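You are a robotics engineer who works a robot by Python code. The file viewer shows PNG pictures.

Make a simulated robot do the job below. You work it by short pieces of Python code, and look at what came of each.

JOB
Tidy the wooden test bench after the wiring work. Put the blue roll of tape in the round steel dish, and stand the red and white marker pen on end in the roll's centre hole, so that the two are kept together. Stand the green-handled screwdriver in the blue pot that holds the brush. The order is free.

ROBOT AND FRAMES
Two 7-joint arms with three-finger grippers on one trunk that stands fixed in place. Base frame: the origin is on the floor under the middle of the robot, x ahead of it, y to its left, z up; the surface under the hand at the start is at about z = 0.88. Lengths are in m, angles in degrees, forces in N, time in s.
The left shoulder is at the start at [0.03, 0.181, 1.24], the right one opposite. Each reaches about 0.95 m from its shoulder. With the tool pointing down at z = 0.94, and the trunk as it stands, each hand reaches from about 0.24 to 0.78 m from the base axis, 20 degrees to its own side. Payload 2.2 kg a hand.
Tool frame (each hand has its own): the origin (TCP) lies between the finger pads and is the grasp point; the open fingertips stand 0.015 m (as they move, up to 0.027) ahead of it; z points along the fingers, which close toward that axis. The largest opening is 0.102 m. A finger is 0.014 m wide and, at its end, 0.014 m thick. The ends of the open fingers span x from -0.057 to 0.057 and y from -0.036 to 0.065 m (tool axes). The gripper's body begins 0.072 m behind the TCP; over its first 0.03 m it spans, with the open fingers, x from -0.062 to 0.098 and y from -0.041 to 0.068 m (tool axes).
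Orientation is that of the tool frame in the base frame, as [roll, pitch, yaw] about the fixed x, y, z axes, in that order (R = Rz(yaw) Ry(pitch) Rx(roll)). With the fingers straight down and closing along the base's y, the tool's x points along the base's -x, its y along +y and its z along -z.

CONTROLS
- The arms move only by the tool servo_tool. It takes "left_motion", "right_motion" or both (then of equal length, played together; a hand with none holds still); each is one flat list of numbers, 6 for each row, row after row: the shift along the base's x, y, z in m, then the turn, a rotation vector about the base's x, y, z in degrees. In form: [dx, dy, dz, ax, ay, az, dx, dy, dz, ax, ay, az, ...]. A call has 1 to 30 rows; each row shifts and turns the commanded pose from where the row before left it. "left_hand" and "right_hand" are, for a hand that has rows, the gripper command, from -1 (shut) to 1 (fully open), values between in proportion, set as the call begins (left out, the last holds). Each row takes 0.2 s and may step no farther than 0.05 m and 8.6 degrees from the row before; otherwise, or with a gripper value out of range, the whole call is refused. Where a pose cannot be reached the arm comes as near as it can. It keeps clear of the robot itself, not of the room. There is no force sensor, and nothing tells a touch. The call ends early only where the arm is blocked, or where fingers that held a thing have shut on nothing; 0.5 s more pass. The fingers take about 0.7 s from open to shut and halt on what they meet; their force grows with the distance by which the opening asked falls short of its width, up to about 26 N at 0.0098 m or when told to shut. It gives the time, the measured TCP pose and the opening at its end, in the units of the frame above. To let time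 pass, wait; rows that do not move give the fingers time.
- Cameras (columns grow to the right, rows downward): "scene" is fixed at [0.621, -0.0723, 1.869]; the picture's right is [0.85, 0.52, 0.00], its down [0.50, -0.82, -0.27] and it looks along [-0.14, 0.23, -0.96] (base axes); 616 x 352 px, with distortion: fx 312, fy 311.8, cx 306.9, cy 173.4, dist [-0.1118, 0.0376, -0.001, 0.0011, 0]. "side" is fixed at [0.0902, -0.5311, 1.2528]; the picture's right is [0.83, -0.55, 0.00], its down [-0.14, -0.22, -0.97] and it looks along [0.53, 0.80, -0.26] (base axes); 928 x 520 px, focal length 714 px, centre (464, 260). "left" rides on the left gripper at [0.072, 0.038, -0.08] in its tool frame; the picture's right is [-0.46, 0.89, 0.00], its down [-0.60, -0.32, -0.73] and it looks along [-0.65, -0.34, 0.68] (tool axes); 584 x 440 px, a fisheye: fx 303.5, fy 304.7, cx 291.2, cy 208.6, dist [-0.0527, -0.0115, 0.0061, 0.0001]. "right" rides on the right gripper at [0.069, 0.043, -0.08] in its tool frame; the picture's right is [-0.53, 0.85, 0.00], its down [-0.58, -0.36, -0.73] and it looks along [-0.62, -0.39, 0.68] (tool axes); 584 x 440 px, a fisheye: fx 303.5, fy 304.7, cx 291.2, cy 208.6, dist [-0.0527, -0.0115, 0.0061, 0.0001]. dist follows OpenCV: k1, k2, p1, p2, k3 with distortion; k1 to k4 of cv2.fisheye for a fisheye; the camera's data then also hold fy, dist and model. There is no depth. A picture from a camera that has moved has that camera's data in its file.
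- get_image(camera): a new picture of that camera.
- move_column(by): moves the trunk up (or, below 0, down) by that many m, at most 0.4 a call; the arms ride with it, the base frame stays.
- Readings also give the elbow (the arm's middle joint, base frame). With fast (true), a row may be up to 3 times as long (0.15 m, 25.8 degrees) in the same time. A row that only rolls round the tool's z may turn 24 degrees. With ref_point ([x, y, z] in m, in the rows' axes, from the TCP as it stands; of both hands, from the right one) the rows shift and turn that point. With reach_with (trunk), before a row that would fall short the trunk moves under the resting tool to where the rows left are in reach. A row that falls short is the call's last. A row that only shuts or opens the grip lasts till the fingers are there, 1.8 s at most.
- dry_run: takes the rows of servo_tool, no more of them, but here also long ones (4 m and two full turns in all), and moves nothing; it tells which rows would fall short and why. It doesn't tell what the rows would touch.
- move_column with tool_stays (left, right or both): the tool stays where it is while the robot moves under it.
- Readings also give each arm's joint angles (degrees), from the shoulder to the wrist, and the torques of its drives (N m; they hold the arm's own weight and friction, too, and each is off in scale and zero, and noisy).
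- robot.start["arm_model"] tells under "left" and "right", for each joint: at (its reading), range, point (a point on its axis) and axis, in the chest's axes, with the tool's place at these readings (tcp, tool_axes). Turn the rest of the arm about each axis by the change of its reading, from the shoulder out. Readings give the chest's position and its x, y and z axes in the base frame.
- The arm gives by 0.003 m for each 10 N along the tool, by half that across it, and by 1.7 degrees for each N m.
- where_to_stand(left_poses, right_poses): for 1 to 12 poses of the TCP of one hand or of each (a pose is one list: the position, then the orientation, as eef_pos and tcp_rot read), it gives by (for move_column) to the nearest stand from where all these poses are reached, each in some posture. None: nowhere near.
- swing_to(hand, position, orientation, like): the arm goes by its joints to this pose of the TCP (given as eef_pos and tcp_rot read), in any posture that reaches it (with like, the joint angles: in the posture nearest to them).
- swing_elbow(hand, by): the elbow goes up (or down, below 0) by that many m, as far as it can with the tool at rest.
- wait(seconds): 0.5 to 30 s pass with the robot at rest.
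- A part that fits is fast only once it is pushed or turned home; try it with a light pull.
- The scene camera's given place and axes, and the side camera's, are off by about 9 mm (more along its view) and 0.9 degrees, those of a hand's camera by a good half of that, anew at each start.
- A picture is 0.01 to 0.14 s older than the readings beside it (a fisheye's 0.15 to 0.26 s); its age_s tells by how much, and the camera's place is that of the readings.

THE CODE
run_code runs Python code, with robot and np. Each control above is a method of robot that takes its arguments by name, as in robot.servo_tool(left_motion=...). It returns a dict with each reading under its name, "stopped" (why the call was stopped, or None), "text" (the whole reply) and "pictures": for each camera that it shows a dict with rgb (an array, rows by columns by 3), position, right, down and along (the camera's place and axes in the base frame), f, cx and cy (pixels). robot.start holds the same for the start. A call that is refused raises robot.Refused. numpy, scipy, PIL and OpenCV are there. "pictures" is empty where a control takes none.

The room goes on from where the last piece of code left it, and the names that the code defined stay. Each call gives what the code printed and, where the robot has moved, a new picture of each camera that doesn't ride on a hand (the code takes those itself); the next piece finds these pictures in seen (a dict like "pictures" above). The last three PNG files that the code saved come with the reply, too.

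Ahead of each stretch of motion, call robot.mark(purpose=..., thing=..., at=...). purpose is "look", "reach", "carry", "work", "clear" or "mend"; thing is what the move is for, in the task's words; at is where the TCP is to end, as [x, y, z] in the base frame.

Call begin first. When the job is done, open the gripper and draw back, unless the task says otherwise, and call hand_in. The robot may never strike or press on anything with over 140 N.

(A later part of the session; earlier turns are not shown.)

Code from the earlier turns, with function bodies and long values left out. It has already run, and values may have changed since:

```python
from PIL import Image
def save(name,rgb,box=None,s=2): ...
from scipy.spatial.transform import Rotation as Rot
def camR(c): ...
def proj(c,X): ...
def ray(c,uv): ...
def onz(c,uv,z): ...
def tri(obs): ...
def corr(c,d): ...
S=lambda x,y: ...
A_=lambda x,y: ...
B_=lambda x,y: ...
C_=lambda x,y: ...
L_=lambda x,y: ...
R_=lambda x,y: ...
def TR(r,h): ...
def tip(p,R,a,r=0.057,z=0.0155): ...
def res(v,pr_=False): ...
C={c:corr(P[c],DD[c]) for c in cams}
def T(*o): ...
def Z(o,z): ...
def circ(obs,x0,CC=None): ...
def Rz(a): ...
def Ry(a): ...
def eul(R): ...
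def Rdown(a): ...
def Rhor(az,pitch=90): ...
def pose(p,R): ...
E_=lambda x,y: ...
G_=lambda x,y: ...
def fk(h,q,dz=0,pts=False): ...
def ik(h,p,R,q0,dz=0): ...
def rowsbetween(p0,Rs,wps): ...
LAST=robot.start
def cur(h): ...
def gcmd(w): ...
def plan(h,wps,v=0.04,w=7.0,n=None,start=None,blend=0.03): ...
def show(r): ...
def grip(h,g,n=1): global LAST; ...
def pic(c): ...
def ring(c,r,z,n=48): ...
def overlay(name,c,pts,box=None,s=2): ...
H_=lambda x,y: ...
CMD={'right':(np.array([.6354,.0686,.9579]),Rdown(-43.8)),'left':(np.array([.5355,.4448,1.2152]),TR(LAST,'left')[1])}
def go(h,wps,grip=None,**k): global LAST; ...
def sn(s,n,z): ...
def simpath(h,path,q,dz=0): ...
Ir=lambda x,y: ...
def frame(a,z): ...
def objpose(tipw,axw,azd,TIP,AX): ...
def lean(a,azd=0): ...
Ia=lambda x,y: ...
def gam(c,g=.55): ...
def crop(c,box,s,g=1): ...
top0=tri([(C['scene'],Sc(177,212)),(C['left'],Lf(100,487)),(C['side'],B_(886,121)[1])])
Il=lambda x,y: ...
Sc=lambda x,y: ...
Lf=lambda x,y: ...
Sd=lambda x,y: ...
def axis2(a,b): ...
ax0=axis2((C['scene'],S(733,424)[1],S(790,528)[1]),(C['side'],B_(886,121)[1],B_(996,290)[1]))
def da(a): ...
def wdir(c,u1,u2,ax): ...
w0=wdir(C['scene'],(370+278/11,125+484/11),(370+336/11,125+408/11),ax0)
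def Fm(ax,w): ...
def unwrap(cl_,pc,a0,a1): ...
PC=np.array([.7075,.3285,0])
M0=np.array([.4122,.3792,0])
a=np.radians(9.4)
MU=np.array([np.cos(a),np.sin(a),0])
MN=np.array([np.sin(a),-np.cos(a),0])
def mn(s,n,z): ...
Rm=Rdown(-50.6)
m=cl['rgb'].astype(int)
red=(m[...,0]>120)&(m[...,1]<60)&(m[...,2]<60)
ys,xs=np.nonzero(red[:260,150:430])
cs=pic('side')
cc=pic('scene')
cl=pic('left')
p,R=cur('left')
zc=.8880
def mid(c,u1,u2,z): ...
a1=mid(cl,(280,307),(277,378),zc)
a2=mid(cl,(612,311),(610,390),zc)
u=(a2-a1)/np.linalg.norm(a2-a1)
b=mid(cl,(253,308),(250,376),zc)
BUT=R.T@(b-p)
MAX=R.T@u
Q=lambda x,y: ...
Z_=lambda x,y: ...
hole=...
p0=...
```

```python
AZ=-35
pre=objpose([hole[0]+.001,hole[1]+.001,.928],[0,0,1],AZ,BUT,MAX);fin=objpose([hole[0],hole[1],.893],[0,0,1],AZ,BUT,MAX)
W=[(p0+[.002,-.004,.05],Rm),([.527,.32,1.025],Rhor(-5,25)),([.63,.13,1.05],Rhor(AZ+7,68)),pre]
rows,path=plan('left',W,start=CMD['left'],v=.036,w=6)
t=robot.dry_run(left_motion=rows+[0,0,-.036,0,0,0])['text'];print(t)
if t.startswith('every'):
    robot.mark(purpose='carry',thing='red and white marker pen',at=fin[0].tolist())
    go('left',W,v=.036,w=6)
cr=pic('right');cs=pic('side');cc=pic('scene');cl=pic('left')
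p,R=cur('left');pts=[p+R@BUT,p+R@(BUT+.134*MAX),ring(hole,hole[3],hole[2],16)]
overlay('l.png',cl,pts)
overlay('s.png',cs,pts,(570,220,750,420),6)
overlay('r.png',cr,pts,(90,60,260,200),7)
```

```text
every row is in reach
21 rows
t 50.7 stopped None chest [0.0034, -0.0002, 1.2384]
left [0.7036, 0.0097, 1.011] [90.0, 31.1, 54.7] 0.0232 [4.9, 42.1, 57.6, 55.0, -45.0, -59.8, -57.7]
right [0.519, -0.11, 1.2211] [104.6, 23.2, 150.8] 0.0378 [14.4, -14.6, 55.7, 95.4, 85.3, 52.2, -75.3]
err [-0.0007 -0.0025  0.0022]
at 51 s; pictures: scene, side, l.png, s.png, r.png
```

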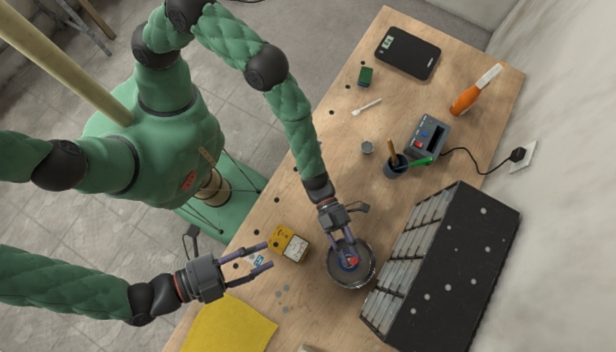

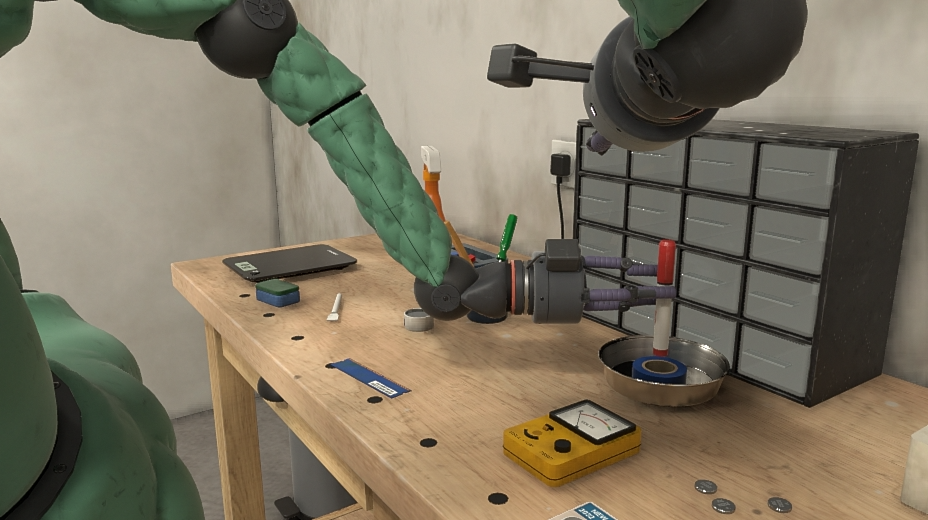

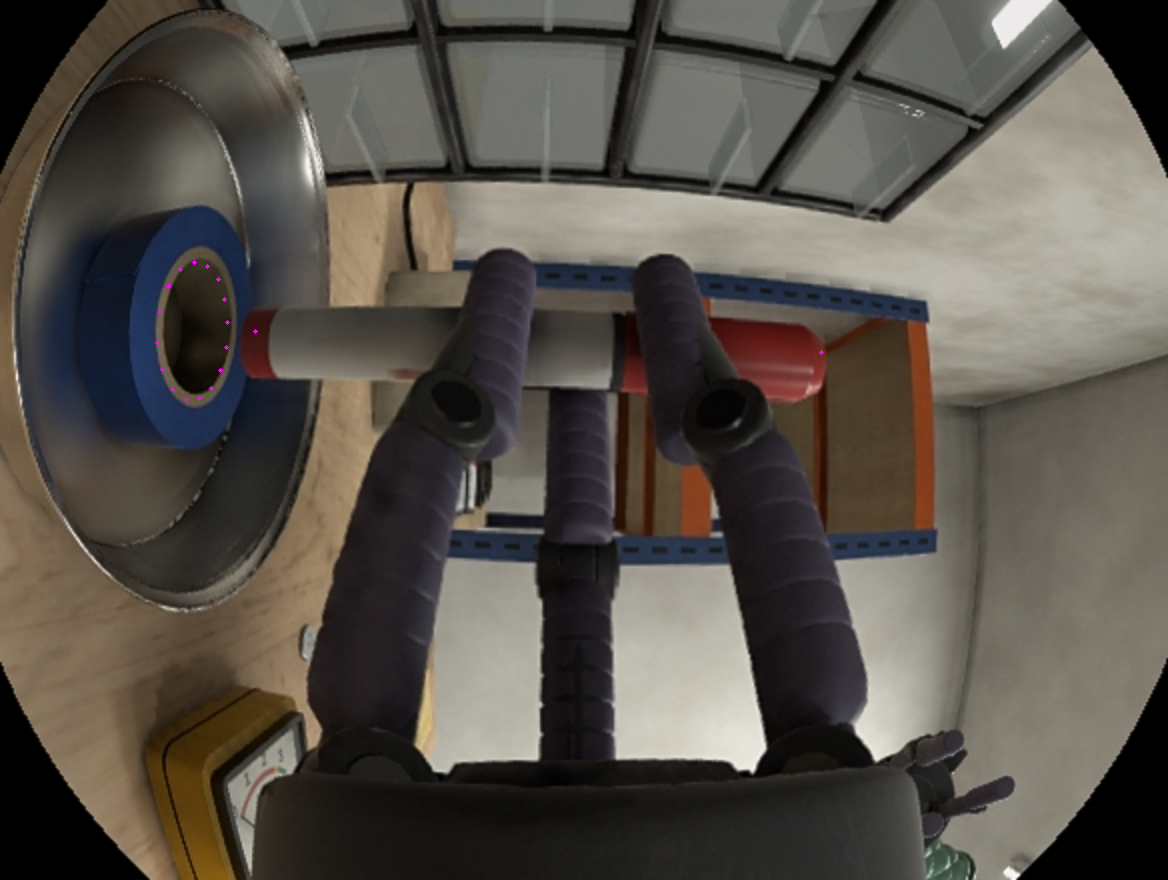

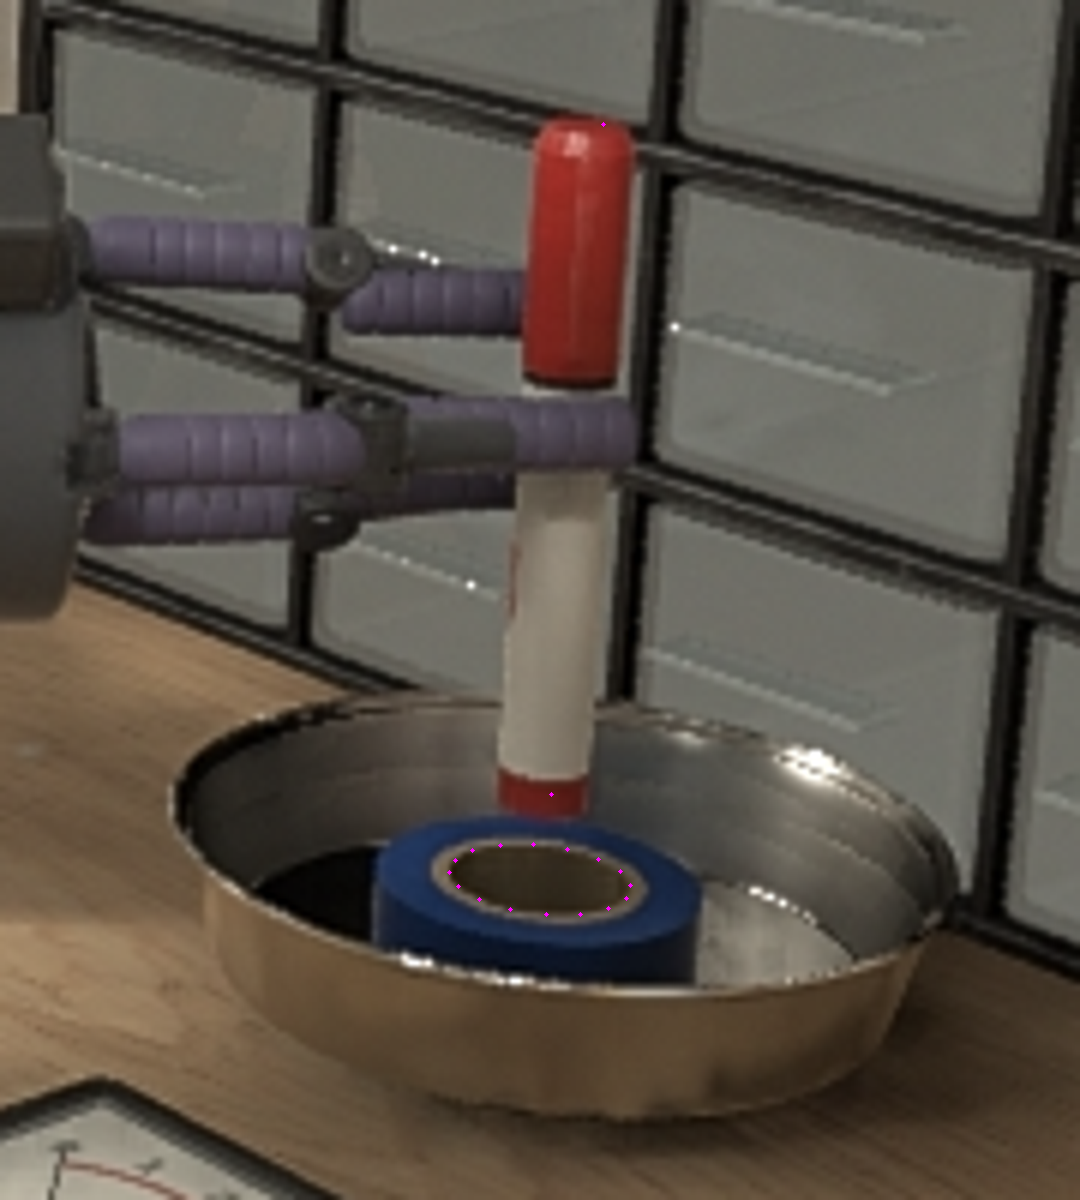

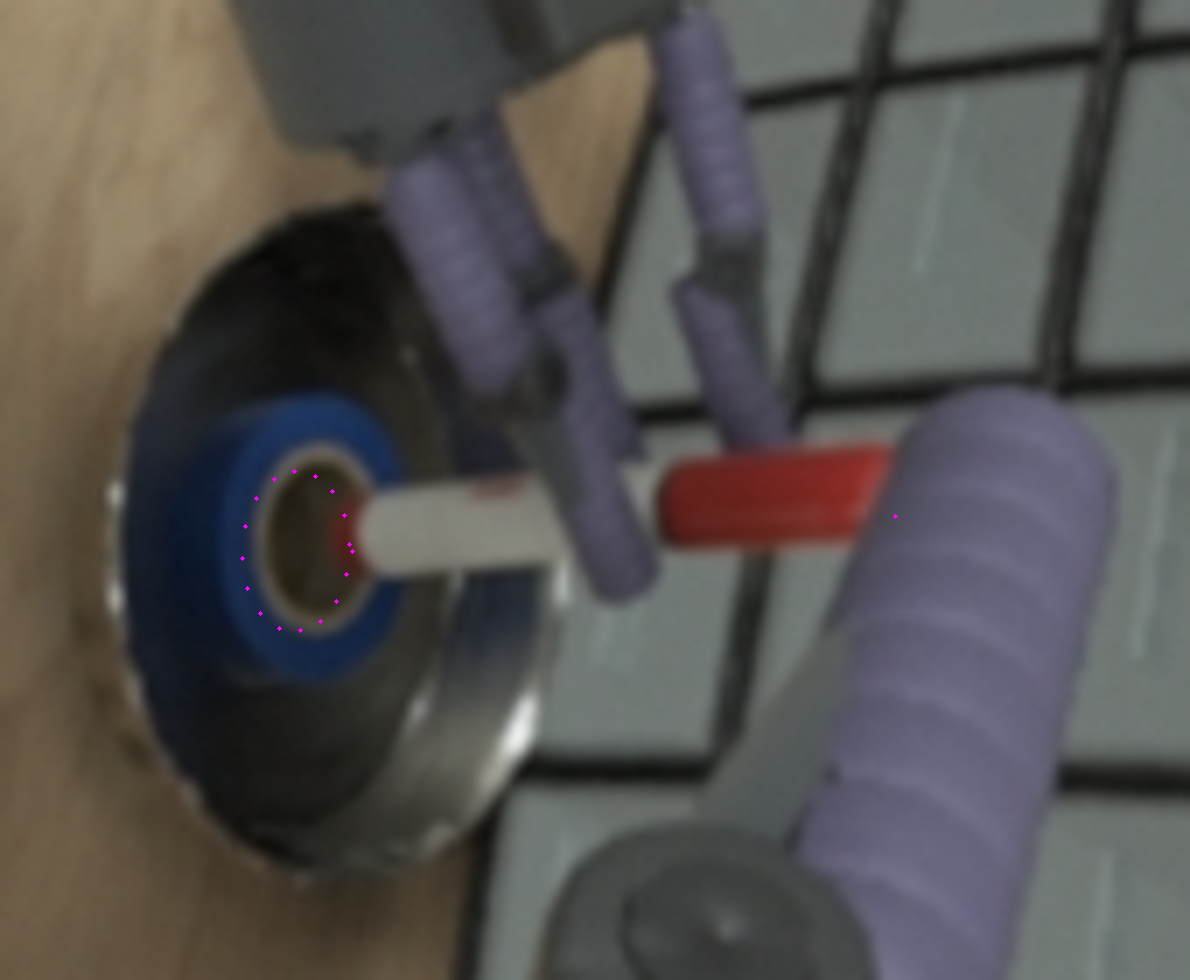

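```python
Sd=lambda x,y:(570+x/6,220+y/6); Rt_=lambda x,y:(90+x/7,60+y/7)
def subedges(c,row,x0,x1,ch):
    g=ch(c['rgb'][row].astype(float))[x0:x1];d=np.diff(g);i=np.argmax(d);j=np.argmin(d)
    f=lambda k,s:(np.arange(k-1,k+2)*np.clip(s*d[k-1:k+2],0,None)).sum()/np.clip(s*d[k-1:k+2],0,None).sum()
    return x0+1+(f(i,1)+f(j,-1))/2
rows_=list(range(248,262))+list(range(305,335))
xs=[subedges(cs,r,650,682,lambda v:v[:,0]-v[:,1]) if r<300 else subedges(cs,r,649,675,lambda v:v[:,0]) for r in rows_]
k=np.polyfit(np.array(rows_)+.5,xs,1);print(k,(np.polyval(k,np.array(rows_)+.5)-xs).round(1))
for s1,s2 in [((np.polyval(k,250),250),(np.polyval(k,350),350)),(Sd(584,160),Sd(544,775))]:
    d=axis2((cs,s1,s2),(cl,(278.5/2,342.5/2),(611/2,350.5/2)));print(d,da(d))
bt=tri([(cs,Sd(542,800)),(cl,(251.5/2,342/2))]);print(bt,(proj(cs,bt)-(570,220))*6,proj(cl,bt)*2)
hc=tri([(cs,Sd(540,880)),(cl,(197/2,326/2))]);print(hc,hole)
# verticals as check
for nm,c,u1,u2 in [('shelf',cl,(460/2,544/2),(930/2,541/2)),('cab',cl,(332/2,186/2),(886/2,222/2)),('cabside',cs,Sd(675,10),Sd(621,690)),('marker r',cr,Rt_(380,530),Rt_(860,492))]:
    n=np.cross(ray(c,u1),ray(c,u2));n/=np.linalg.norm(n);print(nm,n.round(3),np.degrees(np.arcsin(n[2])).round(2))
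```

```text
[-4.56423021e-02  6.78544412e+02] [ 0.2  0.1  0.1  0.1  0.1  0.   0.   0.   0.3  0.3  0.6  0.6  0.5  0.5
  2.6 -3.8 -2.5 -2.5 -2.4 -1.6 -0.4 -0.6 -0.4 -0.1 -0.1 -0.1 -0.1 -0.1
 -0.1 -0.1 -0.1 -0.1  0.1  0.4  0.8  0.8  0.9  0.9  0.9  0.8  0.8  0.8
  0.8  0.8]
[-0.00611491  0.02752335  0.99960246] [  1.6 102.5]
[-0.00121873  0.00803161  0.999967  ] [ 0.5 98.6]
[ 0.71541352 -0.00505335  0.92958069] [[541.95810292 800.04551516]] [[251.54016256 341.9732153 ]]
[ 0.71896578 -0.00356141  0.91184469] [ 0.71795777 -0.00381037  0.91197223  0.01707783]
shelf [-0.997  0.083  0.002] 0.12
cab [-0.867 -0.498  0.002] 0.13
cabside [-0.623  0.783  0.002] 0.1
marker r [ 0.38  -0.925  0.002] 0.12
at 51 s; pictures: none, as the robot has not moved
```

```python
p0,Rp=CMD['left'];tq0=LAST['left_joint torques']
go('left',[(p0+[.003,.0012,-.014],Rp),(p0+[.003,.0012,-.036],Rp)],v=.01)
print(tq0,LAST['left_joint torques'])
cr=pic('right');cs=pic('side');cc=pic('scene');cl=pic('left')
overlay('l.png',cl,[])
overlay('s.png',cs,[],(570,220,750,420),6)
overlay('r.png',cr,[],(90,60,260,200),7)
```

```text
6 rows
t 52.5 stopped None chest [0.0036, -0.0002, 1.2384]
left [0.707, 0.0108, 0.9738] [90.0, 31.1, 54.7] 0.0232 [6.5, 48.7, 56.0, 50.8, -46.4, -60.8, -57.8]
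right [0.5193, -0.1099, 1.221] [104.6, 23.2, 150.9] 0.0378 [14.4, -14.5, 55.7, 95.4, 85.3, 52.2, -75.3]
err [-0.0003 -0.0026  0.001 ]
[-9.26, -22.92, -15.05, -5.53, -0.01, -1.45, -0.3] [-9.23, -23.96, -14.19, -4.94, 0.05, -1.45, -0.32]
at 53 s; pictures: scene, side, l.png, s.png, r.png
```

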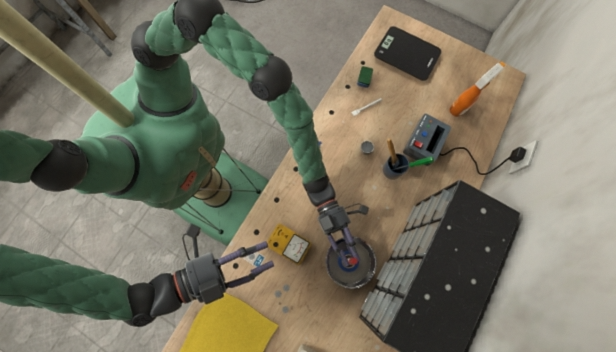

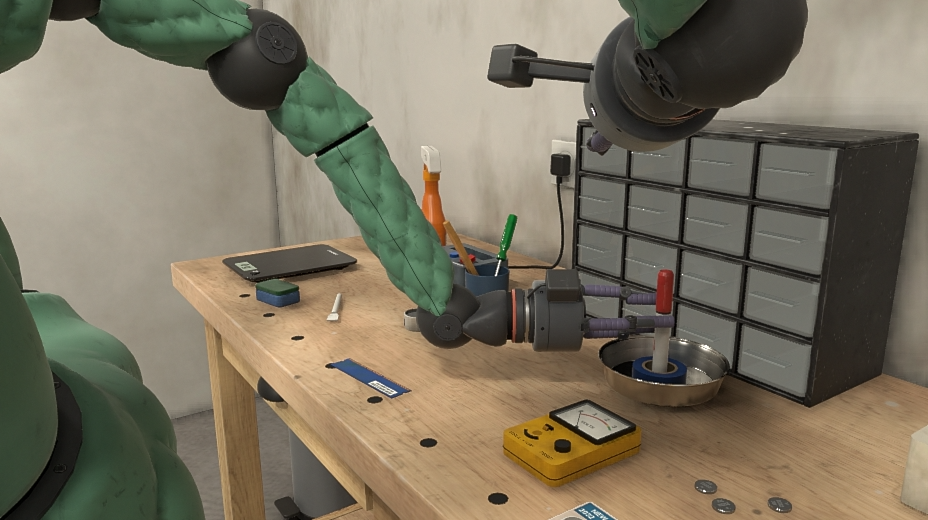

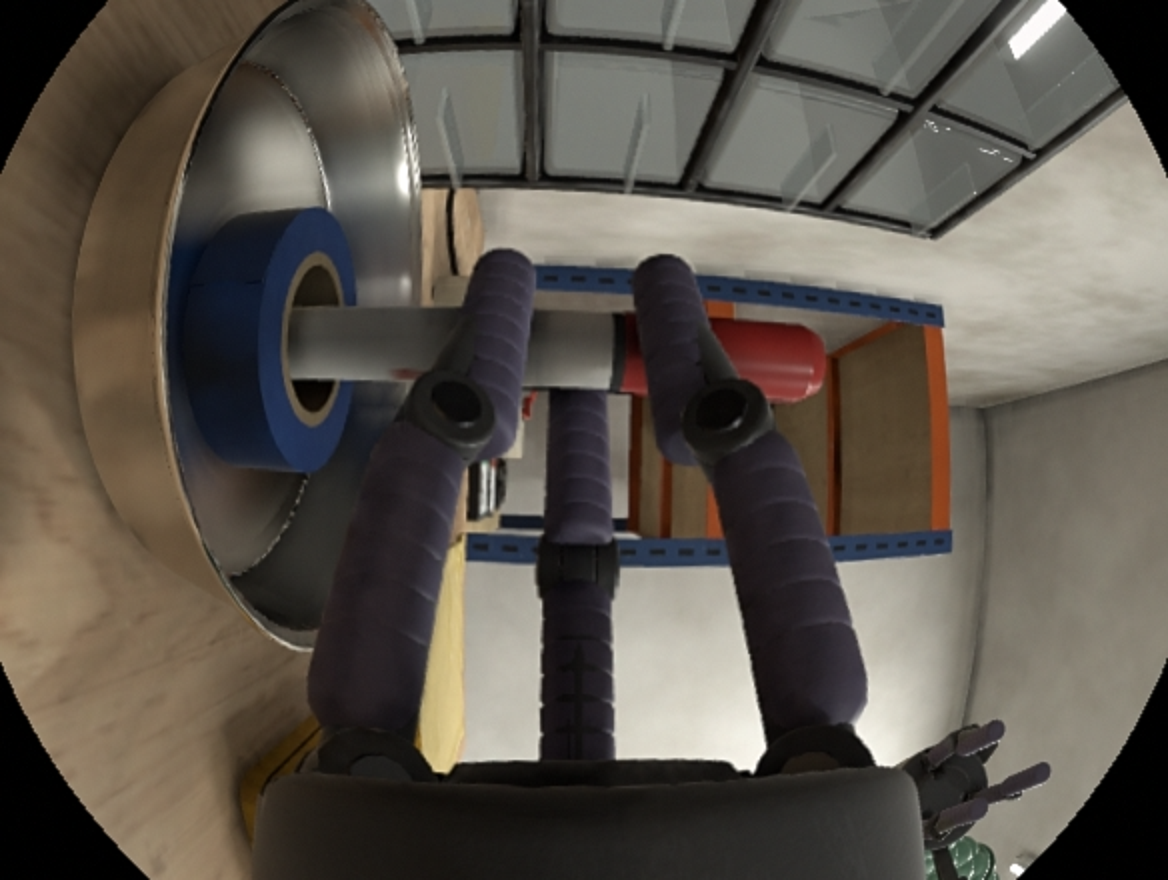

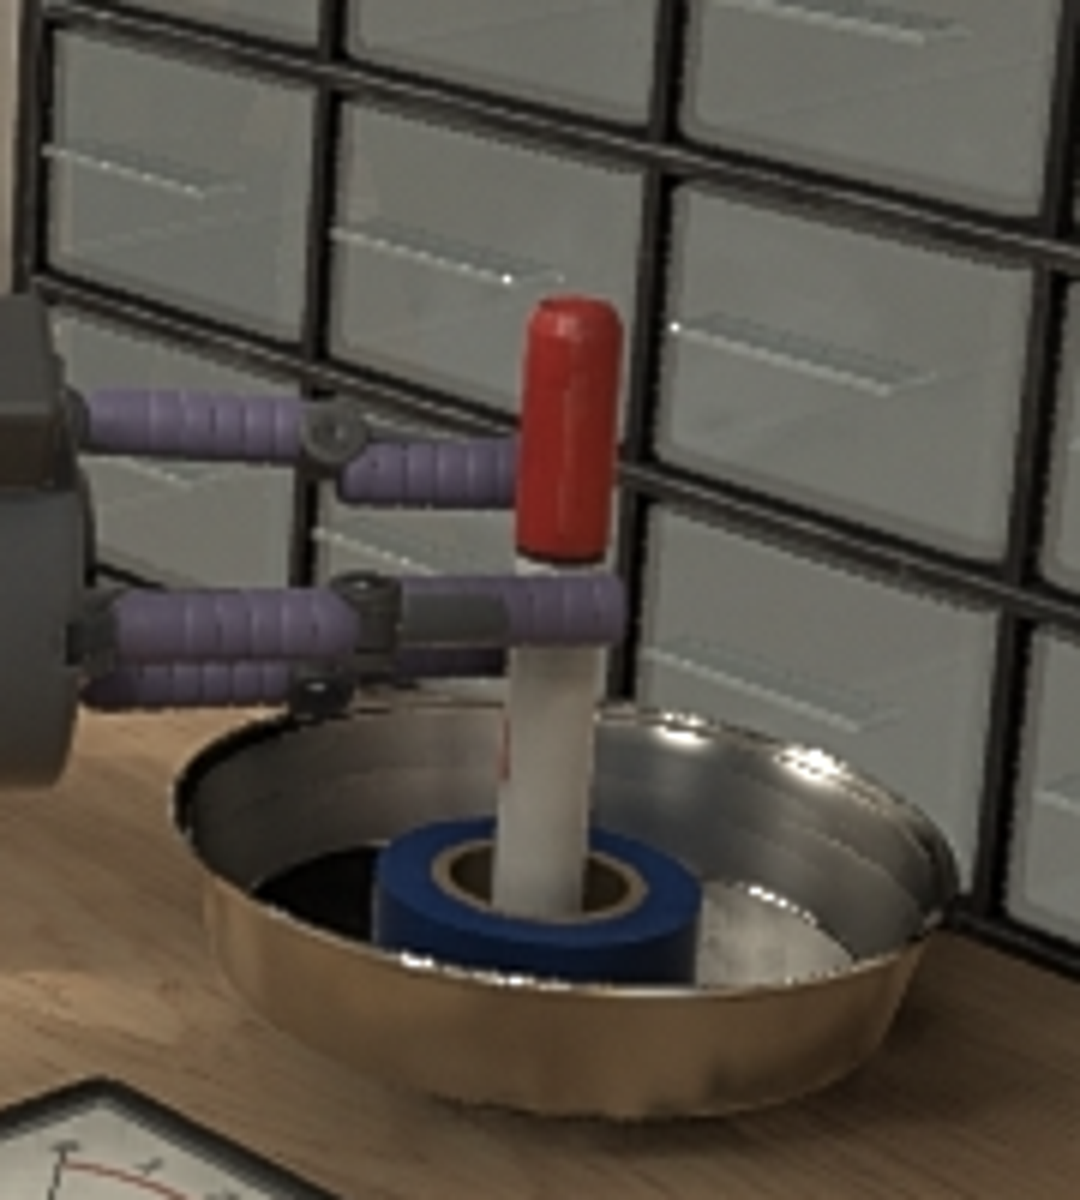

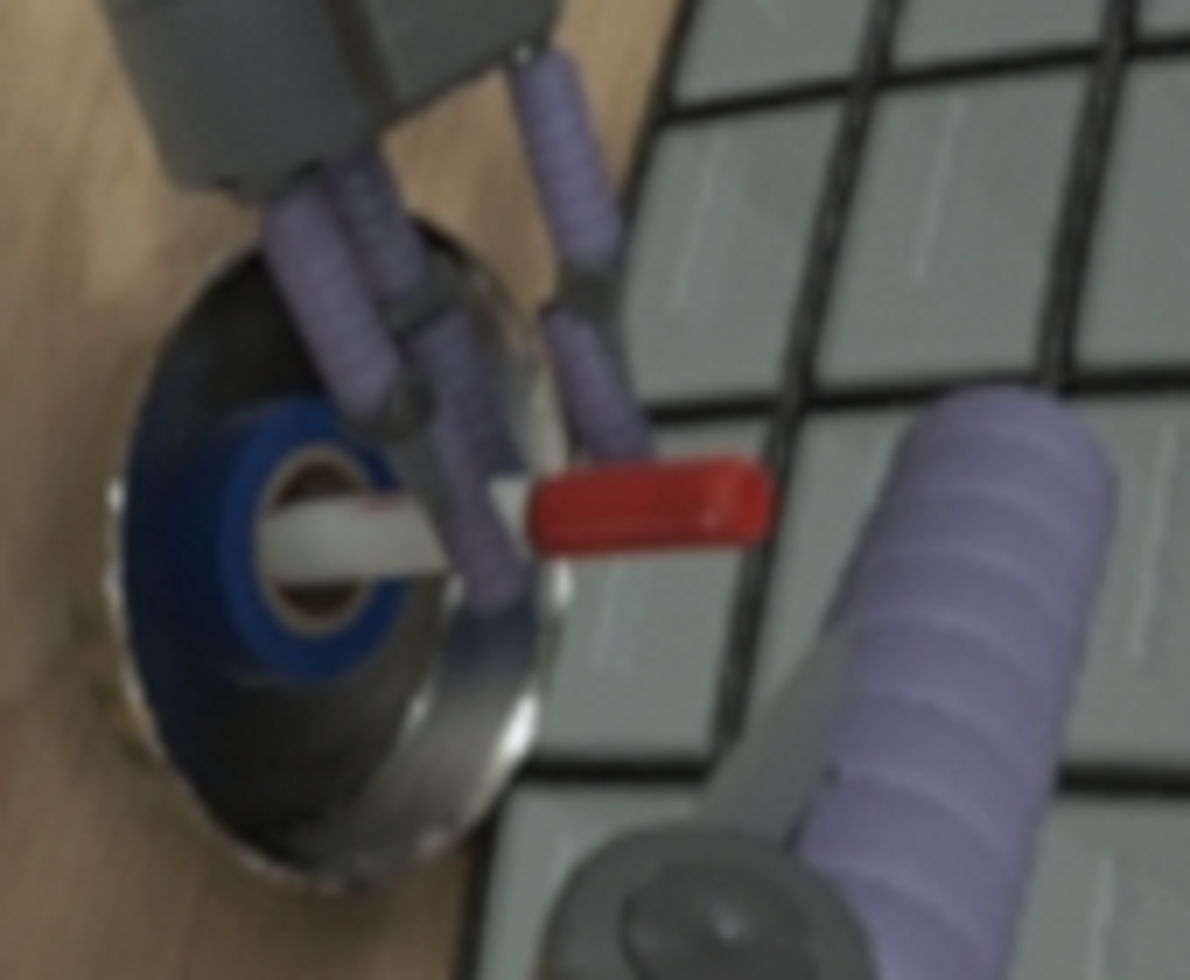

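```python
def azel(u):
    d=ray(cl,np.array(u)/2);return np.arctan2(d[1],d[0]),d[2]/np.hypot(d[0],d[1])
def dist(u1,u2,r): return r/np.sin(abs(azel(u1)[0]-azel(u2)[0])/2)
Dt=dist((305,208),(305,472),.0304);Dm=dist((400,306.5),(400,381),.0085);print(Dt,Dm)
zc_=cl['position'][2]
print('tape bottom',zc_+(Dt-.0304)*azel((185,340))[1],'top near',zc_+(Dt-.0304)*azel((259,340))[1])
print('butt',zc_+(Dt-.0083)*azel((241,342))[1],zc_+(Dm-.0083)*azel((241,342))[1])
overlay('l.png',cl,[],(60,90,200,250),7)
```

```text
0.13189063206110352 0.13570623005412707
tape bottom 0.8940153505201547 top near 0.9125113559705265
butt 0.8954597331747417 0.8932349759336368
at 53 s; pictures: l.png
```

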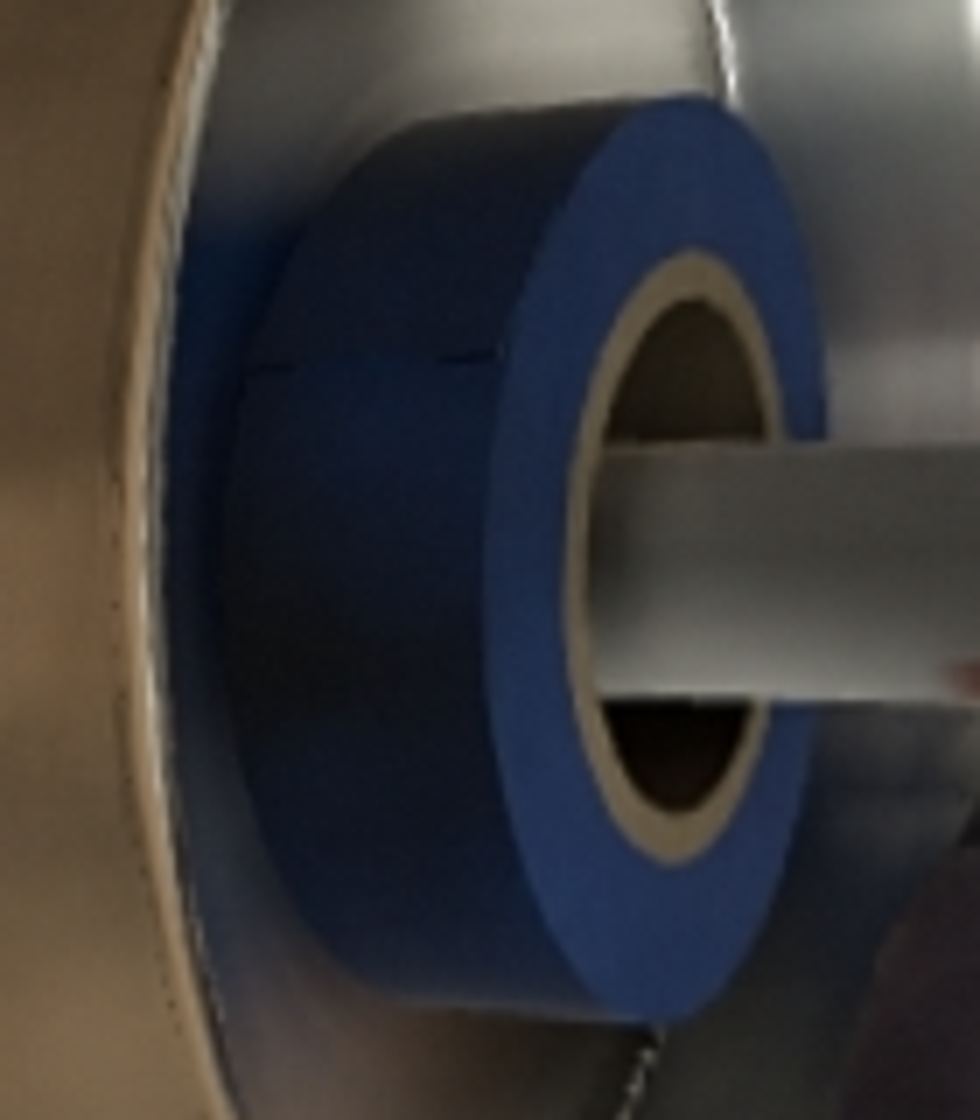

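```python
p0,Rp=CMD['left'];tq0=LAST['left_joint torques']
go('left',[(p0+[0,0,-.0019],Rp)],n=1)
print(tq0,LAST['left_joint torques'])
cl=pic('left');overlay('l.png',cl,[],(60,90,200,250),7)
```

```text
1 rows
t 53.1 stopped None chest [0.0033, -0.0002, 1.2384]
left [0.7062, 0.0121, 0.9742] [90.0, 31.1, 54.7] 0.0232 [6.5, 49.0, 55.9, 50.7, -46.4, -60.9, -57.8]
right [0.5191, -0.1099, 1.2211] [104.6, 23.2, 150.9] 0.0378 [14.4, -14.5, 55.7, 95.4, 85.3, 52.2, -75.3]
err [-0.0011 -0.0013  0.0033]
[-9.23, -23.96, -14.19, -4.94, 0.05, -1.45, -0.32] [-8.6, -22.59, -13.99, -4.99, 0.01, -1.31, -0.33]
at 53 s; pictures: scene, side, l.png
```

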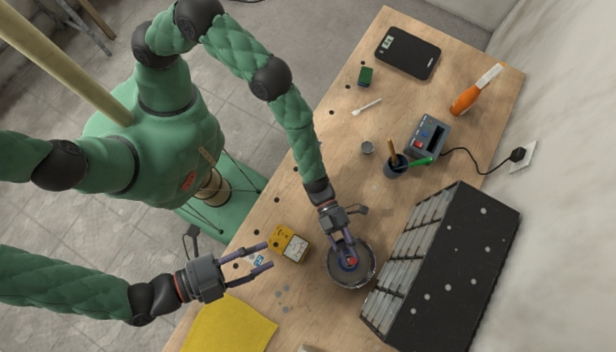

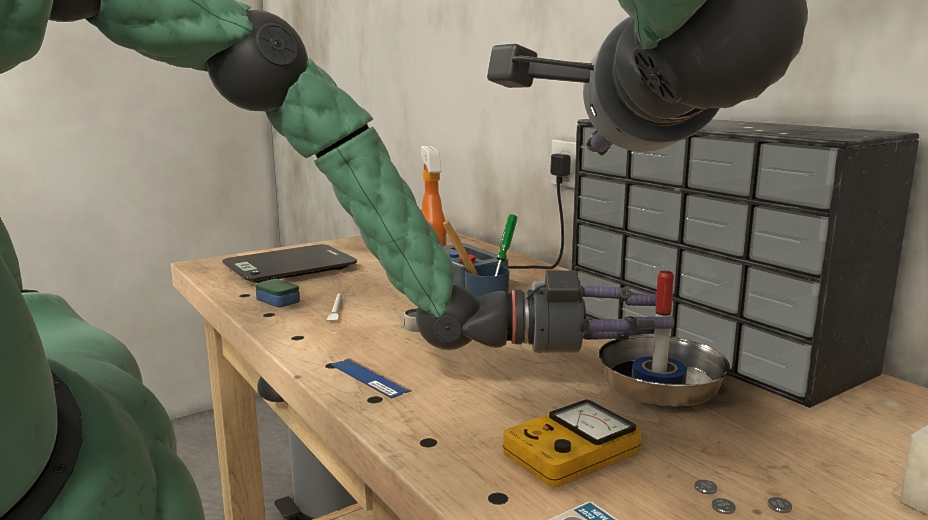

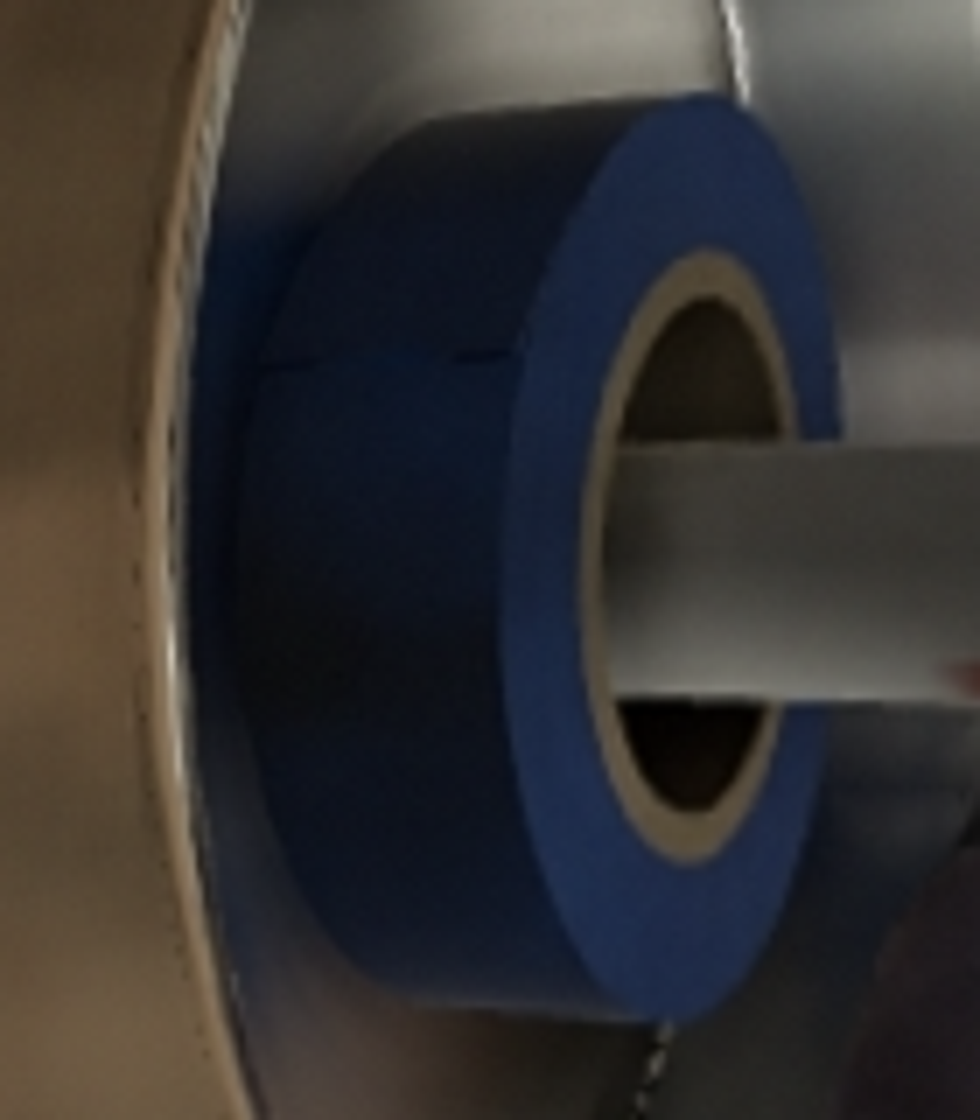

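```python
robot.mark(purpose='clear',thing='red and white marker pen',at=[.57,.15,1.1])
grip('left',gcmd(.031))
grip('left',gcmd(.052))
cr=pic('right');cs=pic('side');cc=pic('scene');cl=pic('left')
overlay('l.png',cl,[])
overlay('s.png',cs,[],(570,220,750,420),6)
overlay('r.png',cr,[],(90,60,260,200),7)
```

```text
t 54.1 stopped None chest [0.0035, -0.0002, 1.2384]
left [0.7058, 0.0122, 0.9726] [90.0, 31.1, 54.7] 0.0295 [6.5, 49.0, 55.9, 50.7, -46.4, -60.9, -57.8]
right [0.5193, -0.1099, 1.2211] [104.6, 23.2, 150.9] 0.0378 [14.4, -14.5, 55.7, 95.4, 85.3, 52.2, -75.3]
t 54.8 stopped None chest [0.0035, -0.0002, 1.2384]
left [0.7073, 0.0126, 0.9728] [90.1, 31.1, 54.8] 0.0501 [6.6, 49.0, 55.9, 50.7, -46.5, -60.8, -57.7]
right [0.5193, -0.1099, 1.221] [104.6, 23.2, 150.9] 0.0378 [14.4, -14.5, 55.7, 95.4, 85.3, 52.2, -75.3]
at 55 s; pictures: scene, side, l.png, s.png, r.png
```

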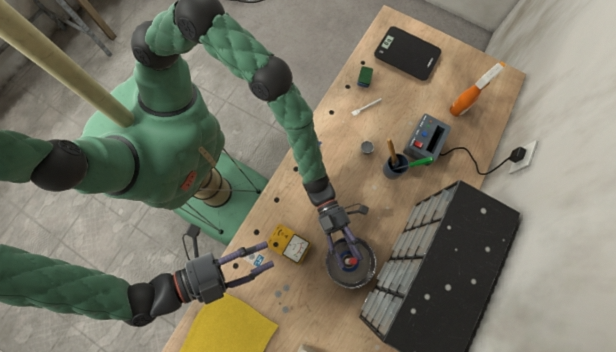

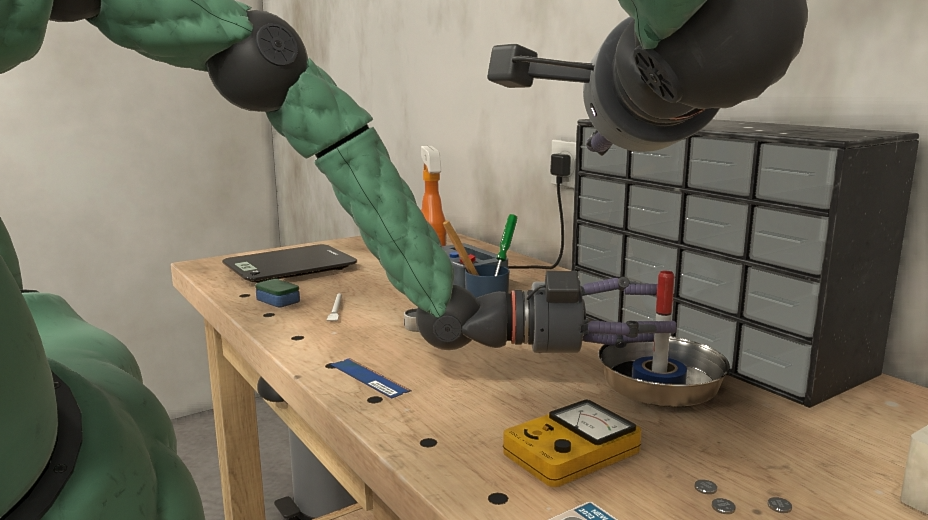

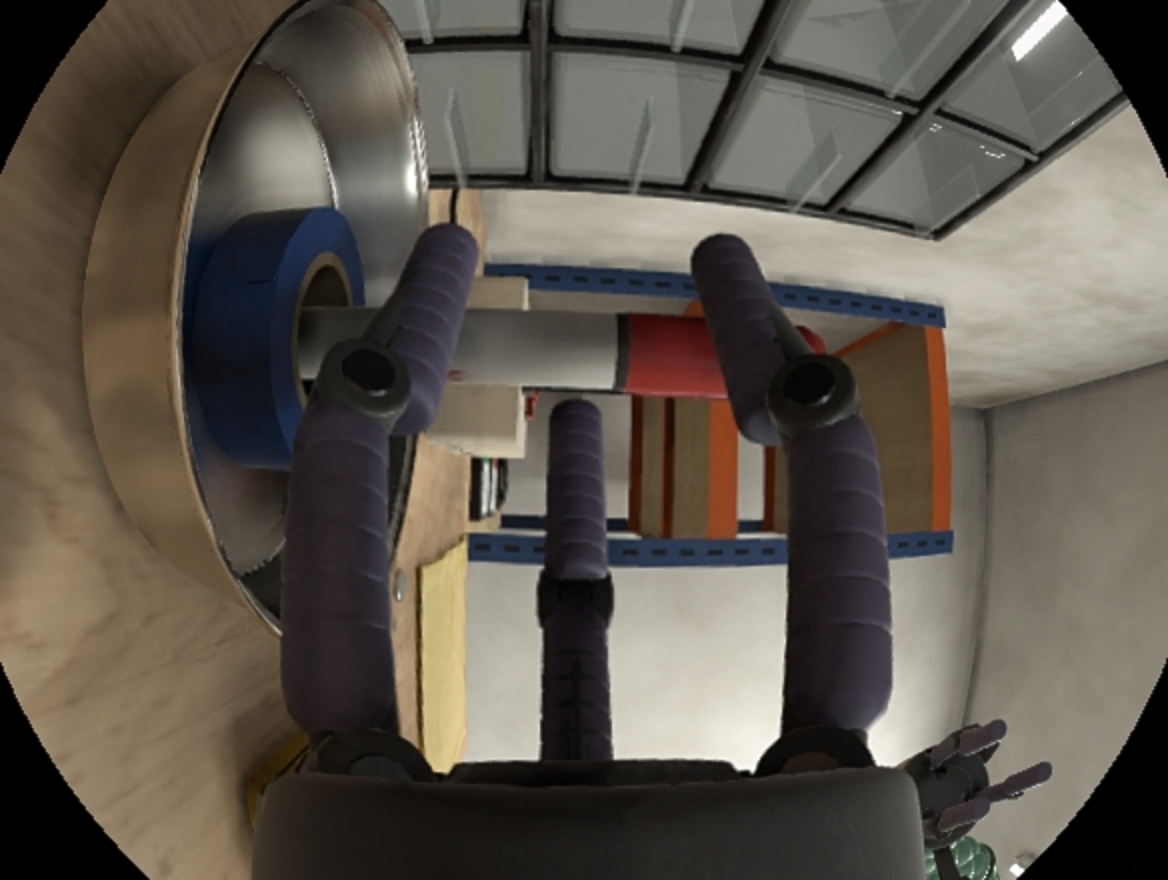

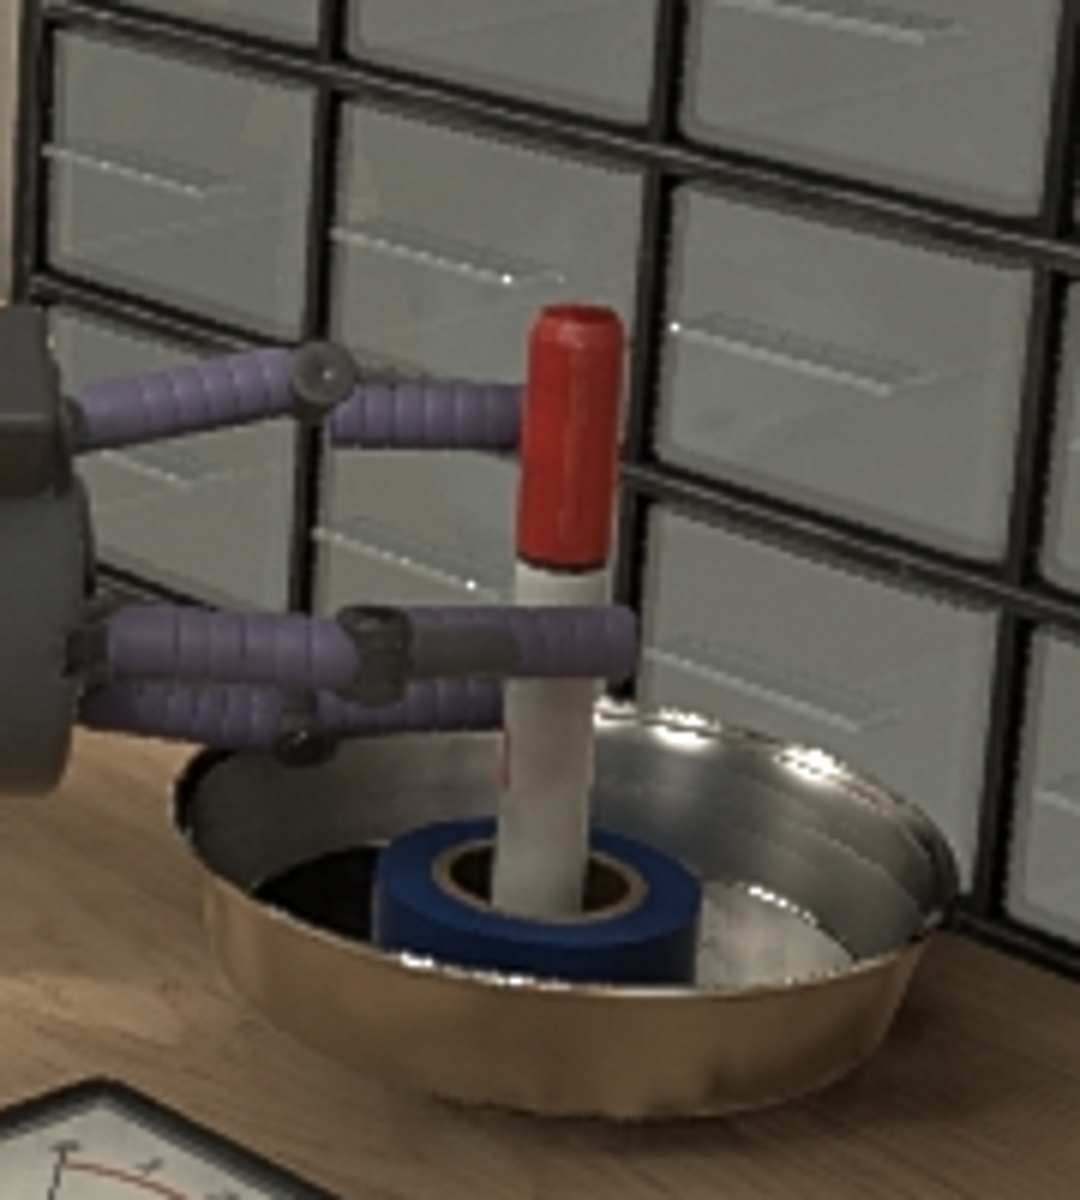

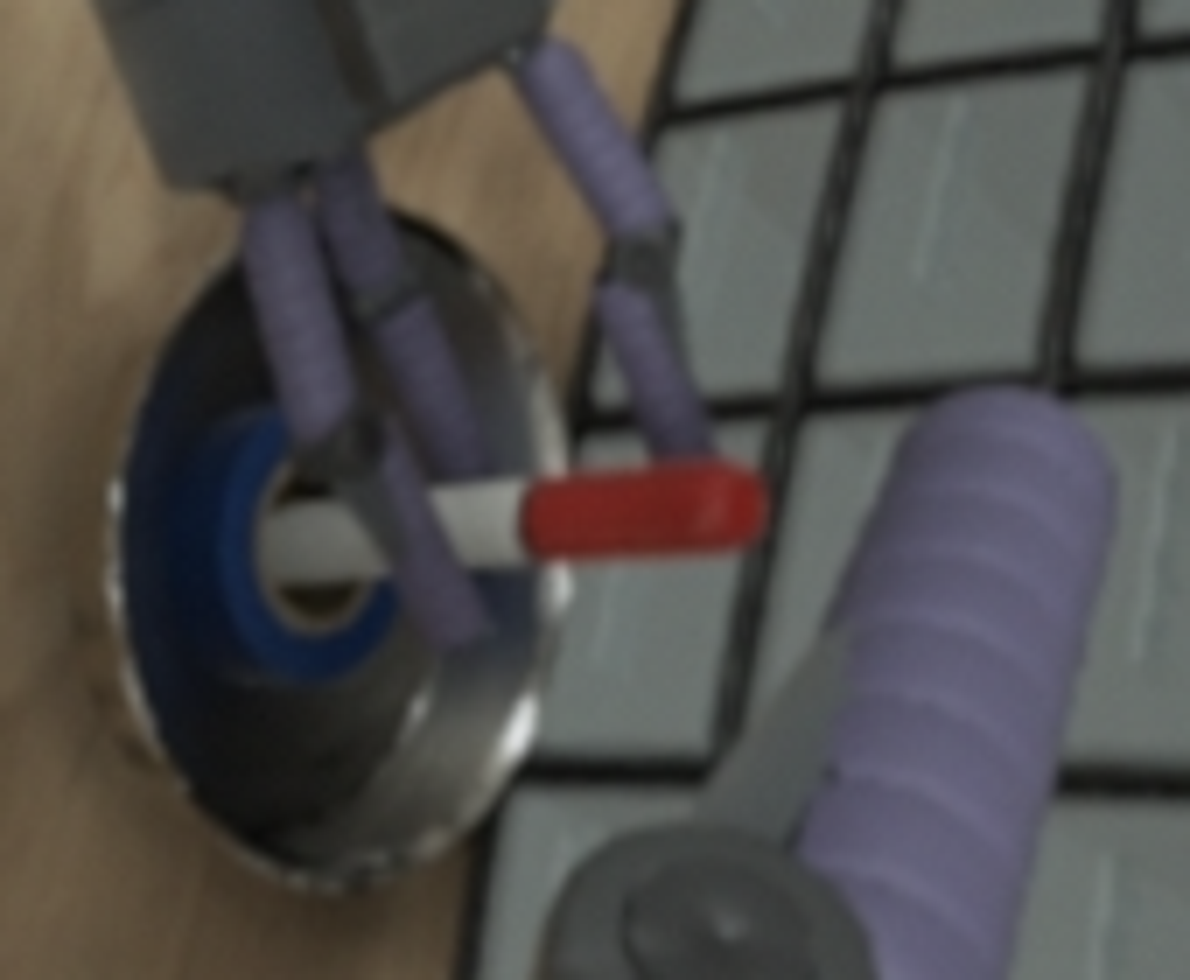

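```python
p0,Rp=CMD['left'];zb=Rp[:,2]
robot.mark(purpose='clear',thing='red and white marker pen',at=[.57,.13,1.11])
W1=[(p0-.04*zb+[0,0,.012],Rp),(p0-.085*zb+[0,0,.05],Rp)];W2=[([.57,.13,1.11],Rp)]
t=robot.dry_run(left_motion=plan('left',W1+W2,start=CMD['left'])[0])['text'];print(t)
if t.startswith('every'):
    go('left',W1,v=.03)
    rows,_=plan('left',W2,start=CMD['left'])
    LAST=robot.servo_tool(left_motion=rows,right_motion=[0.]*len(rows),left_hand=1,right_hand=1);show(LAST)
cr=pic('right');cs=pic('side');cc=pic('scene');cl=pic('left')
Sc=lambda x,y:(360+x/11,115+y/11); Sd=lambda x,y:(260+x/4,200+y/4)
top3=tri([(cc,Sc(320,271)),(cs,Sd(744,90))]);ax3=axis2((cc,Sc(320,271),Sc(388,515)),(cs,Sd(744,90),Sd(858,294)))
w3=wdir(cc,Sc(352,541),Sc(422,489),ax3)
print('brush',top3,da(ax3),'turn',np.degrees(Rot.from_matrix(Fm(ax3,w3)@Fm(ax0,w0).T).magnitude()),'top shift',np.linalg.norm(top3-top0))
se=tri([(cc,Sc(805,482)),(cs,Sd(1013,62))]);sa=axis2((cc,Sc(805,482),Sc(390,592)),(cs,Sd(1013,62),Sd(944,302)));print('sd',da(sa),se-.177*sa)
Image.fromarray(np.hstack([crop(C['scene'],(170,0,540,352),2),crop(cc,(170,0,540,352),2)])).save('a.png')
overlay('s.png',cs,[top3,se],(400,180,760,420),3.5)
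```

```text
every row is in reach
6 rows
t 56.5 stopped None chest [0.0031, 0.0001, 1.2384]
left [0.637, 0.0611, 1.0226] [90.0, 31.2, 54.9] 0.0501 [11.5, 29.0, 64.2, 67.6, -49.6, -65.5, -60.7]
right [0.5194, -0.1096, 1.221] [104.6, 23.2, 150.9] 0.0378 [14.4, -14.4, 55.7, 95.3, 85.3, 52.2, -75.3]
err [-0.0007 -0.001   0.0019]
t 58.2 stopped None chest [0.0034, -0.0, 1.238]
left [0.5689, 0.1287, 1.1112] [90.2, 31.3, 55.1] 0.0995 [18.6, 4.9, 64.9, 88.4, -57.7, -66.0, -56.7]
right [0.5202, -0.1109, 1.2202] [104.8, 23.0, 151.0] 0.1 [14.4, -14.2, 55.6, 95.2, 85.2, 52.2, -75.1]
brush [0.64400825 0.34294739 1.03305591] [ 29.  170.9] turn 16.04680457092036 top shift 0.016293890512672122
sd [40.5 30.6] [0.68238514 0.30130793 0.88991772]
at 58 s; pictures: scene, side, a.png, s.png
```

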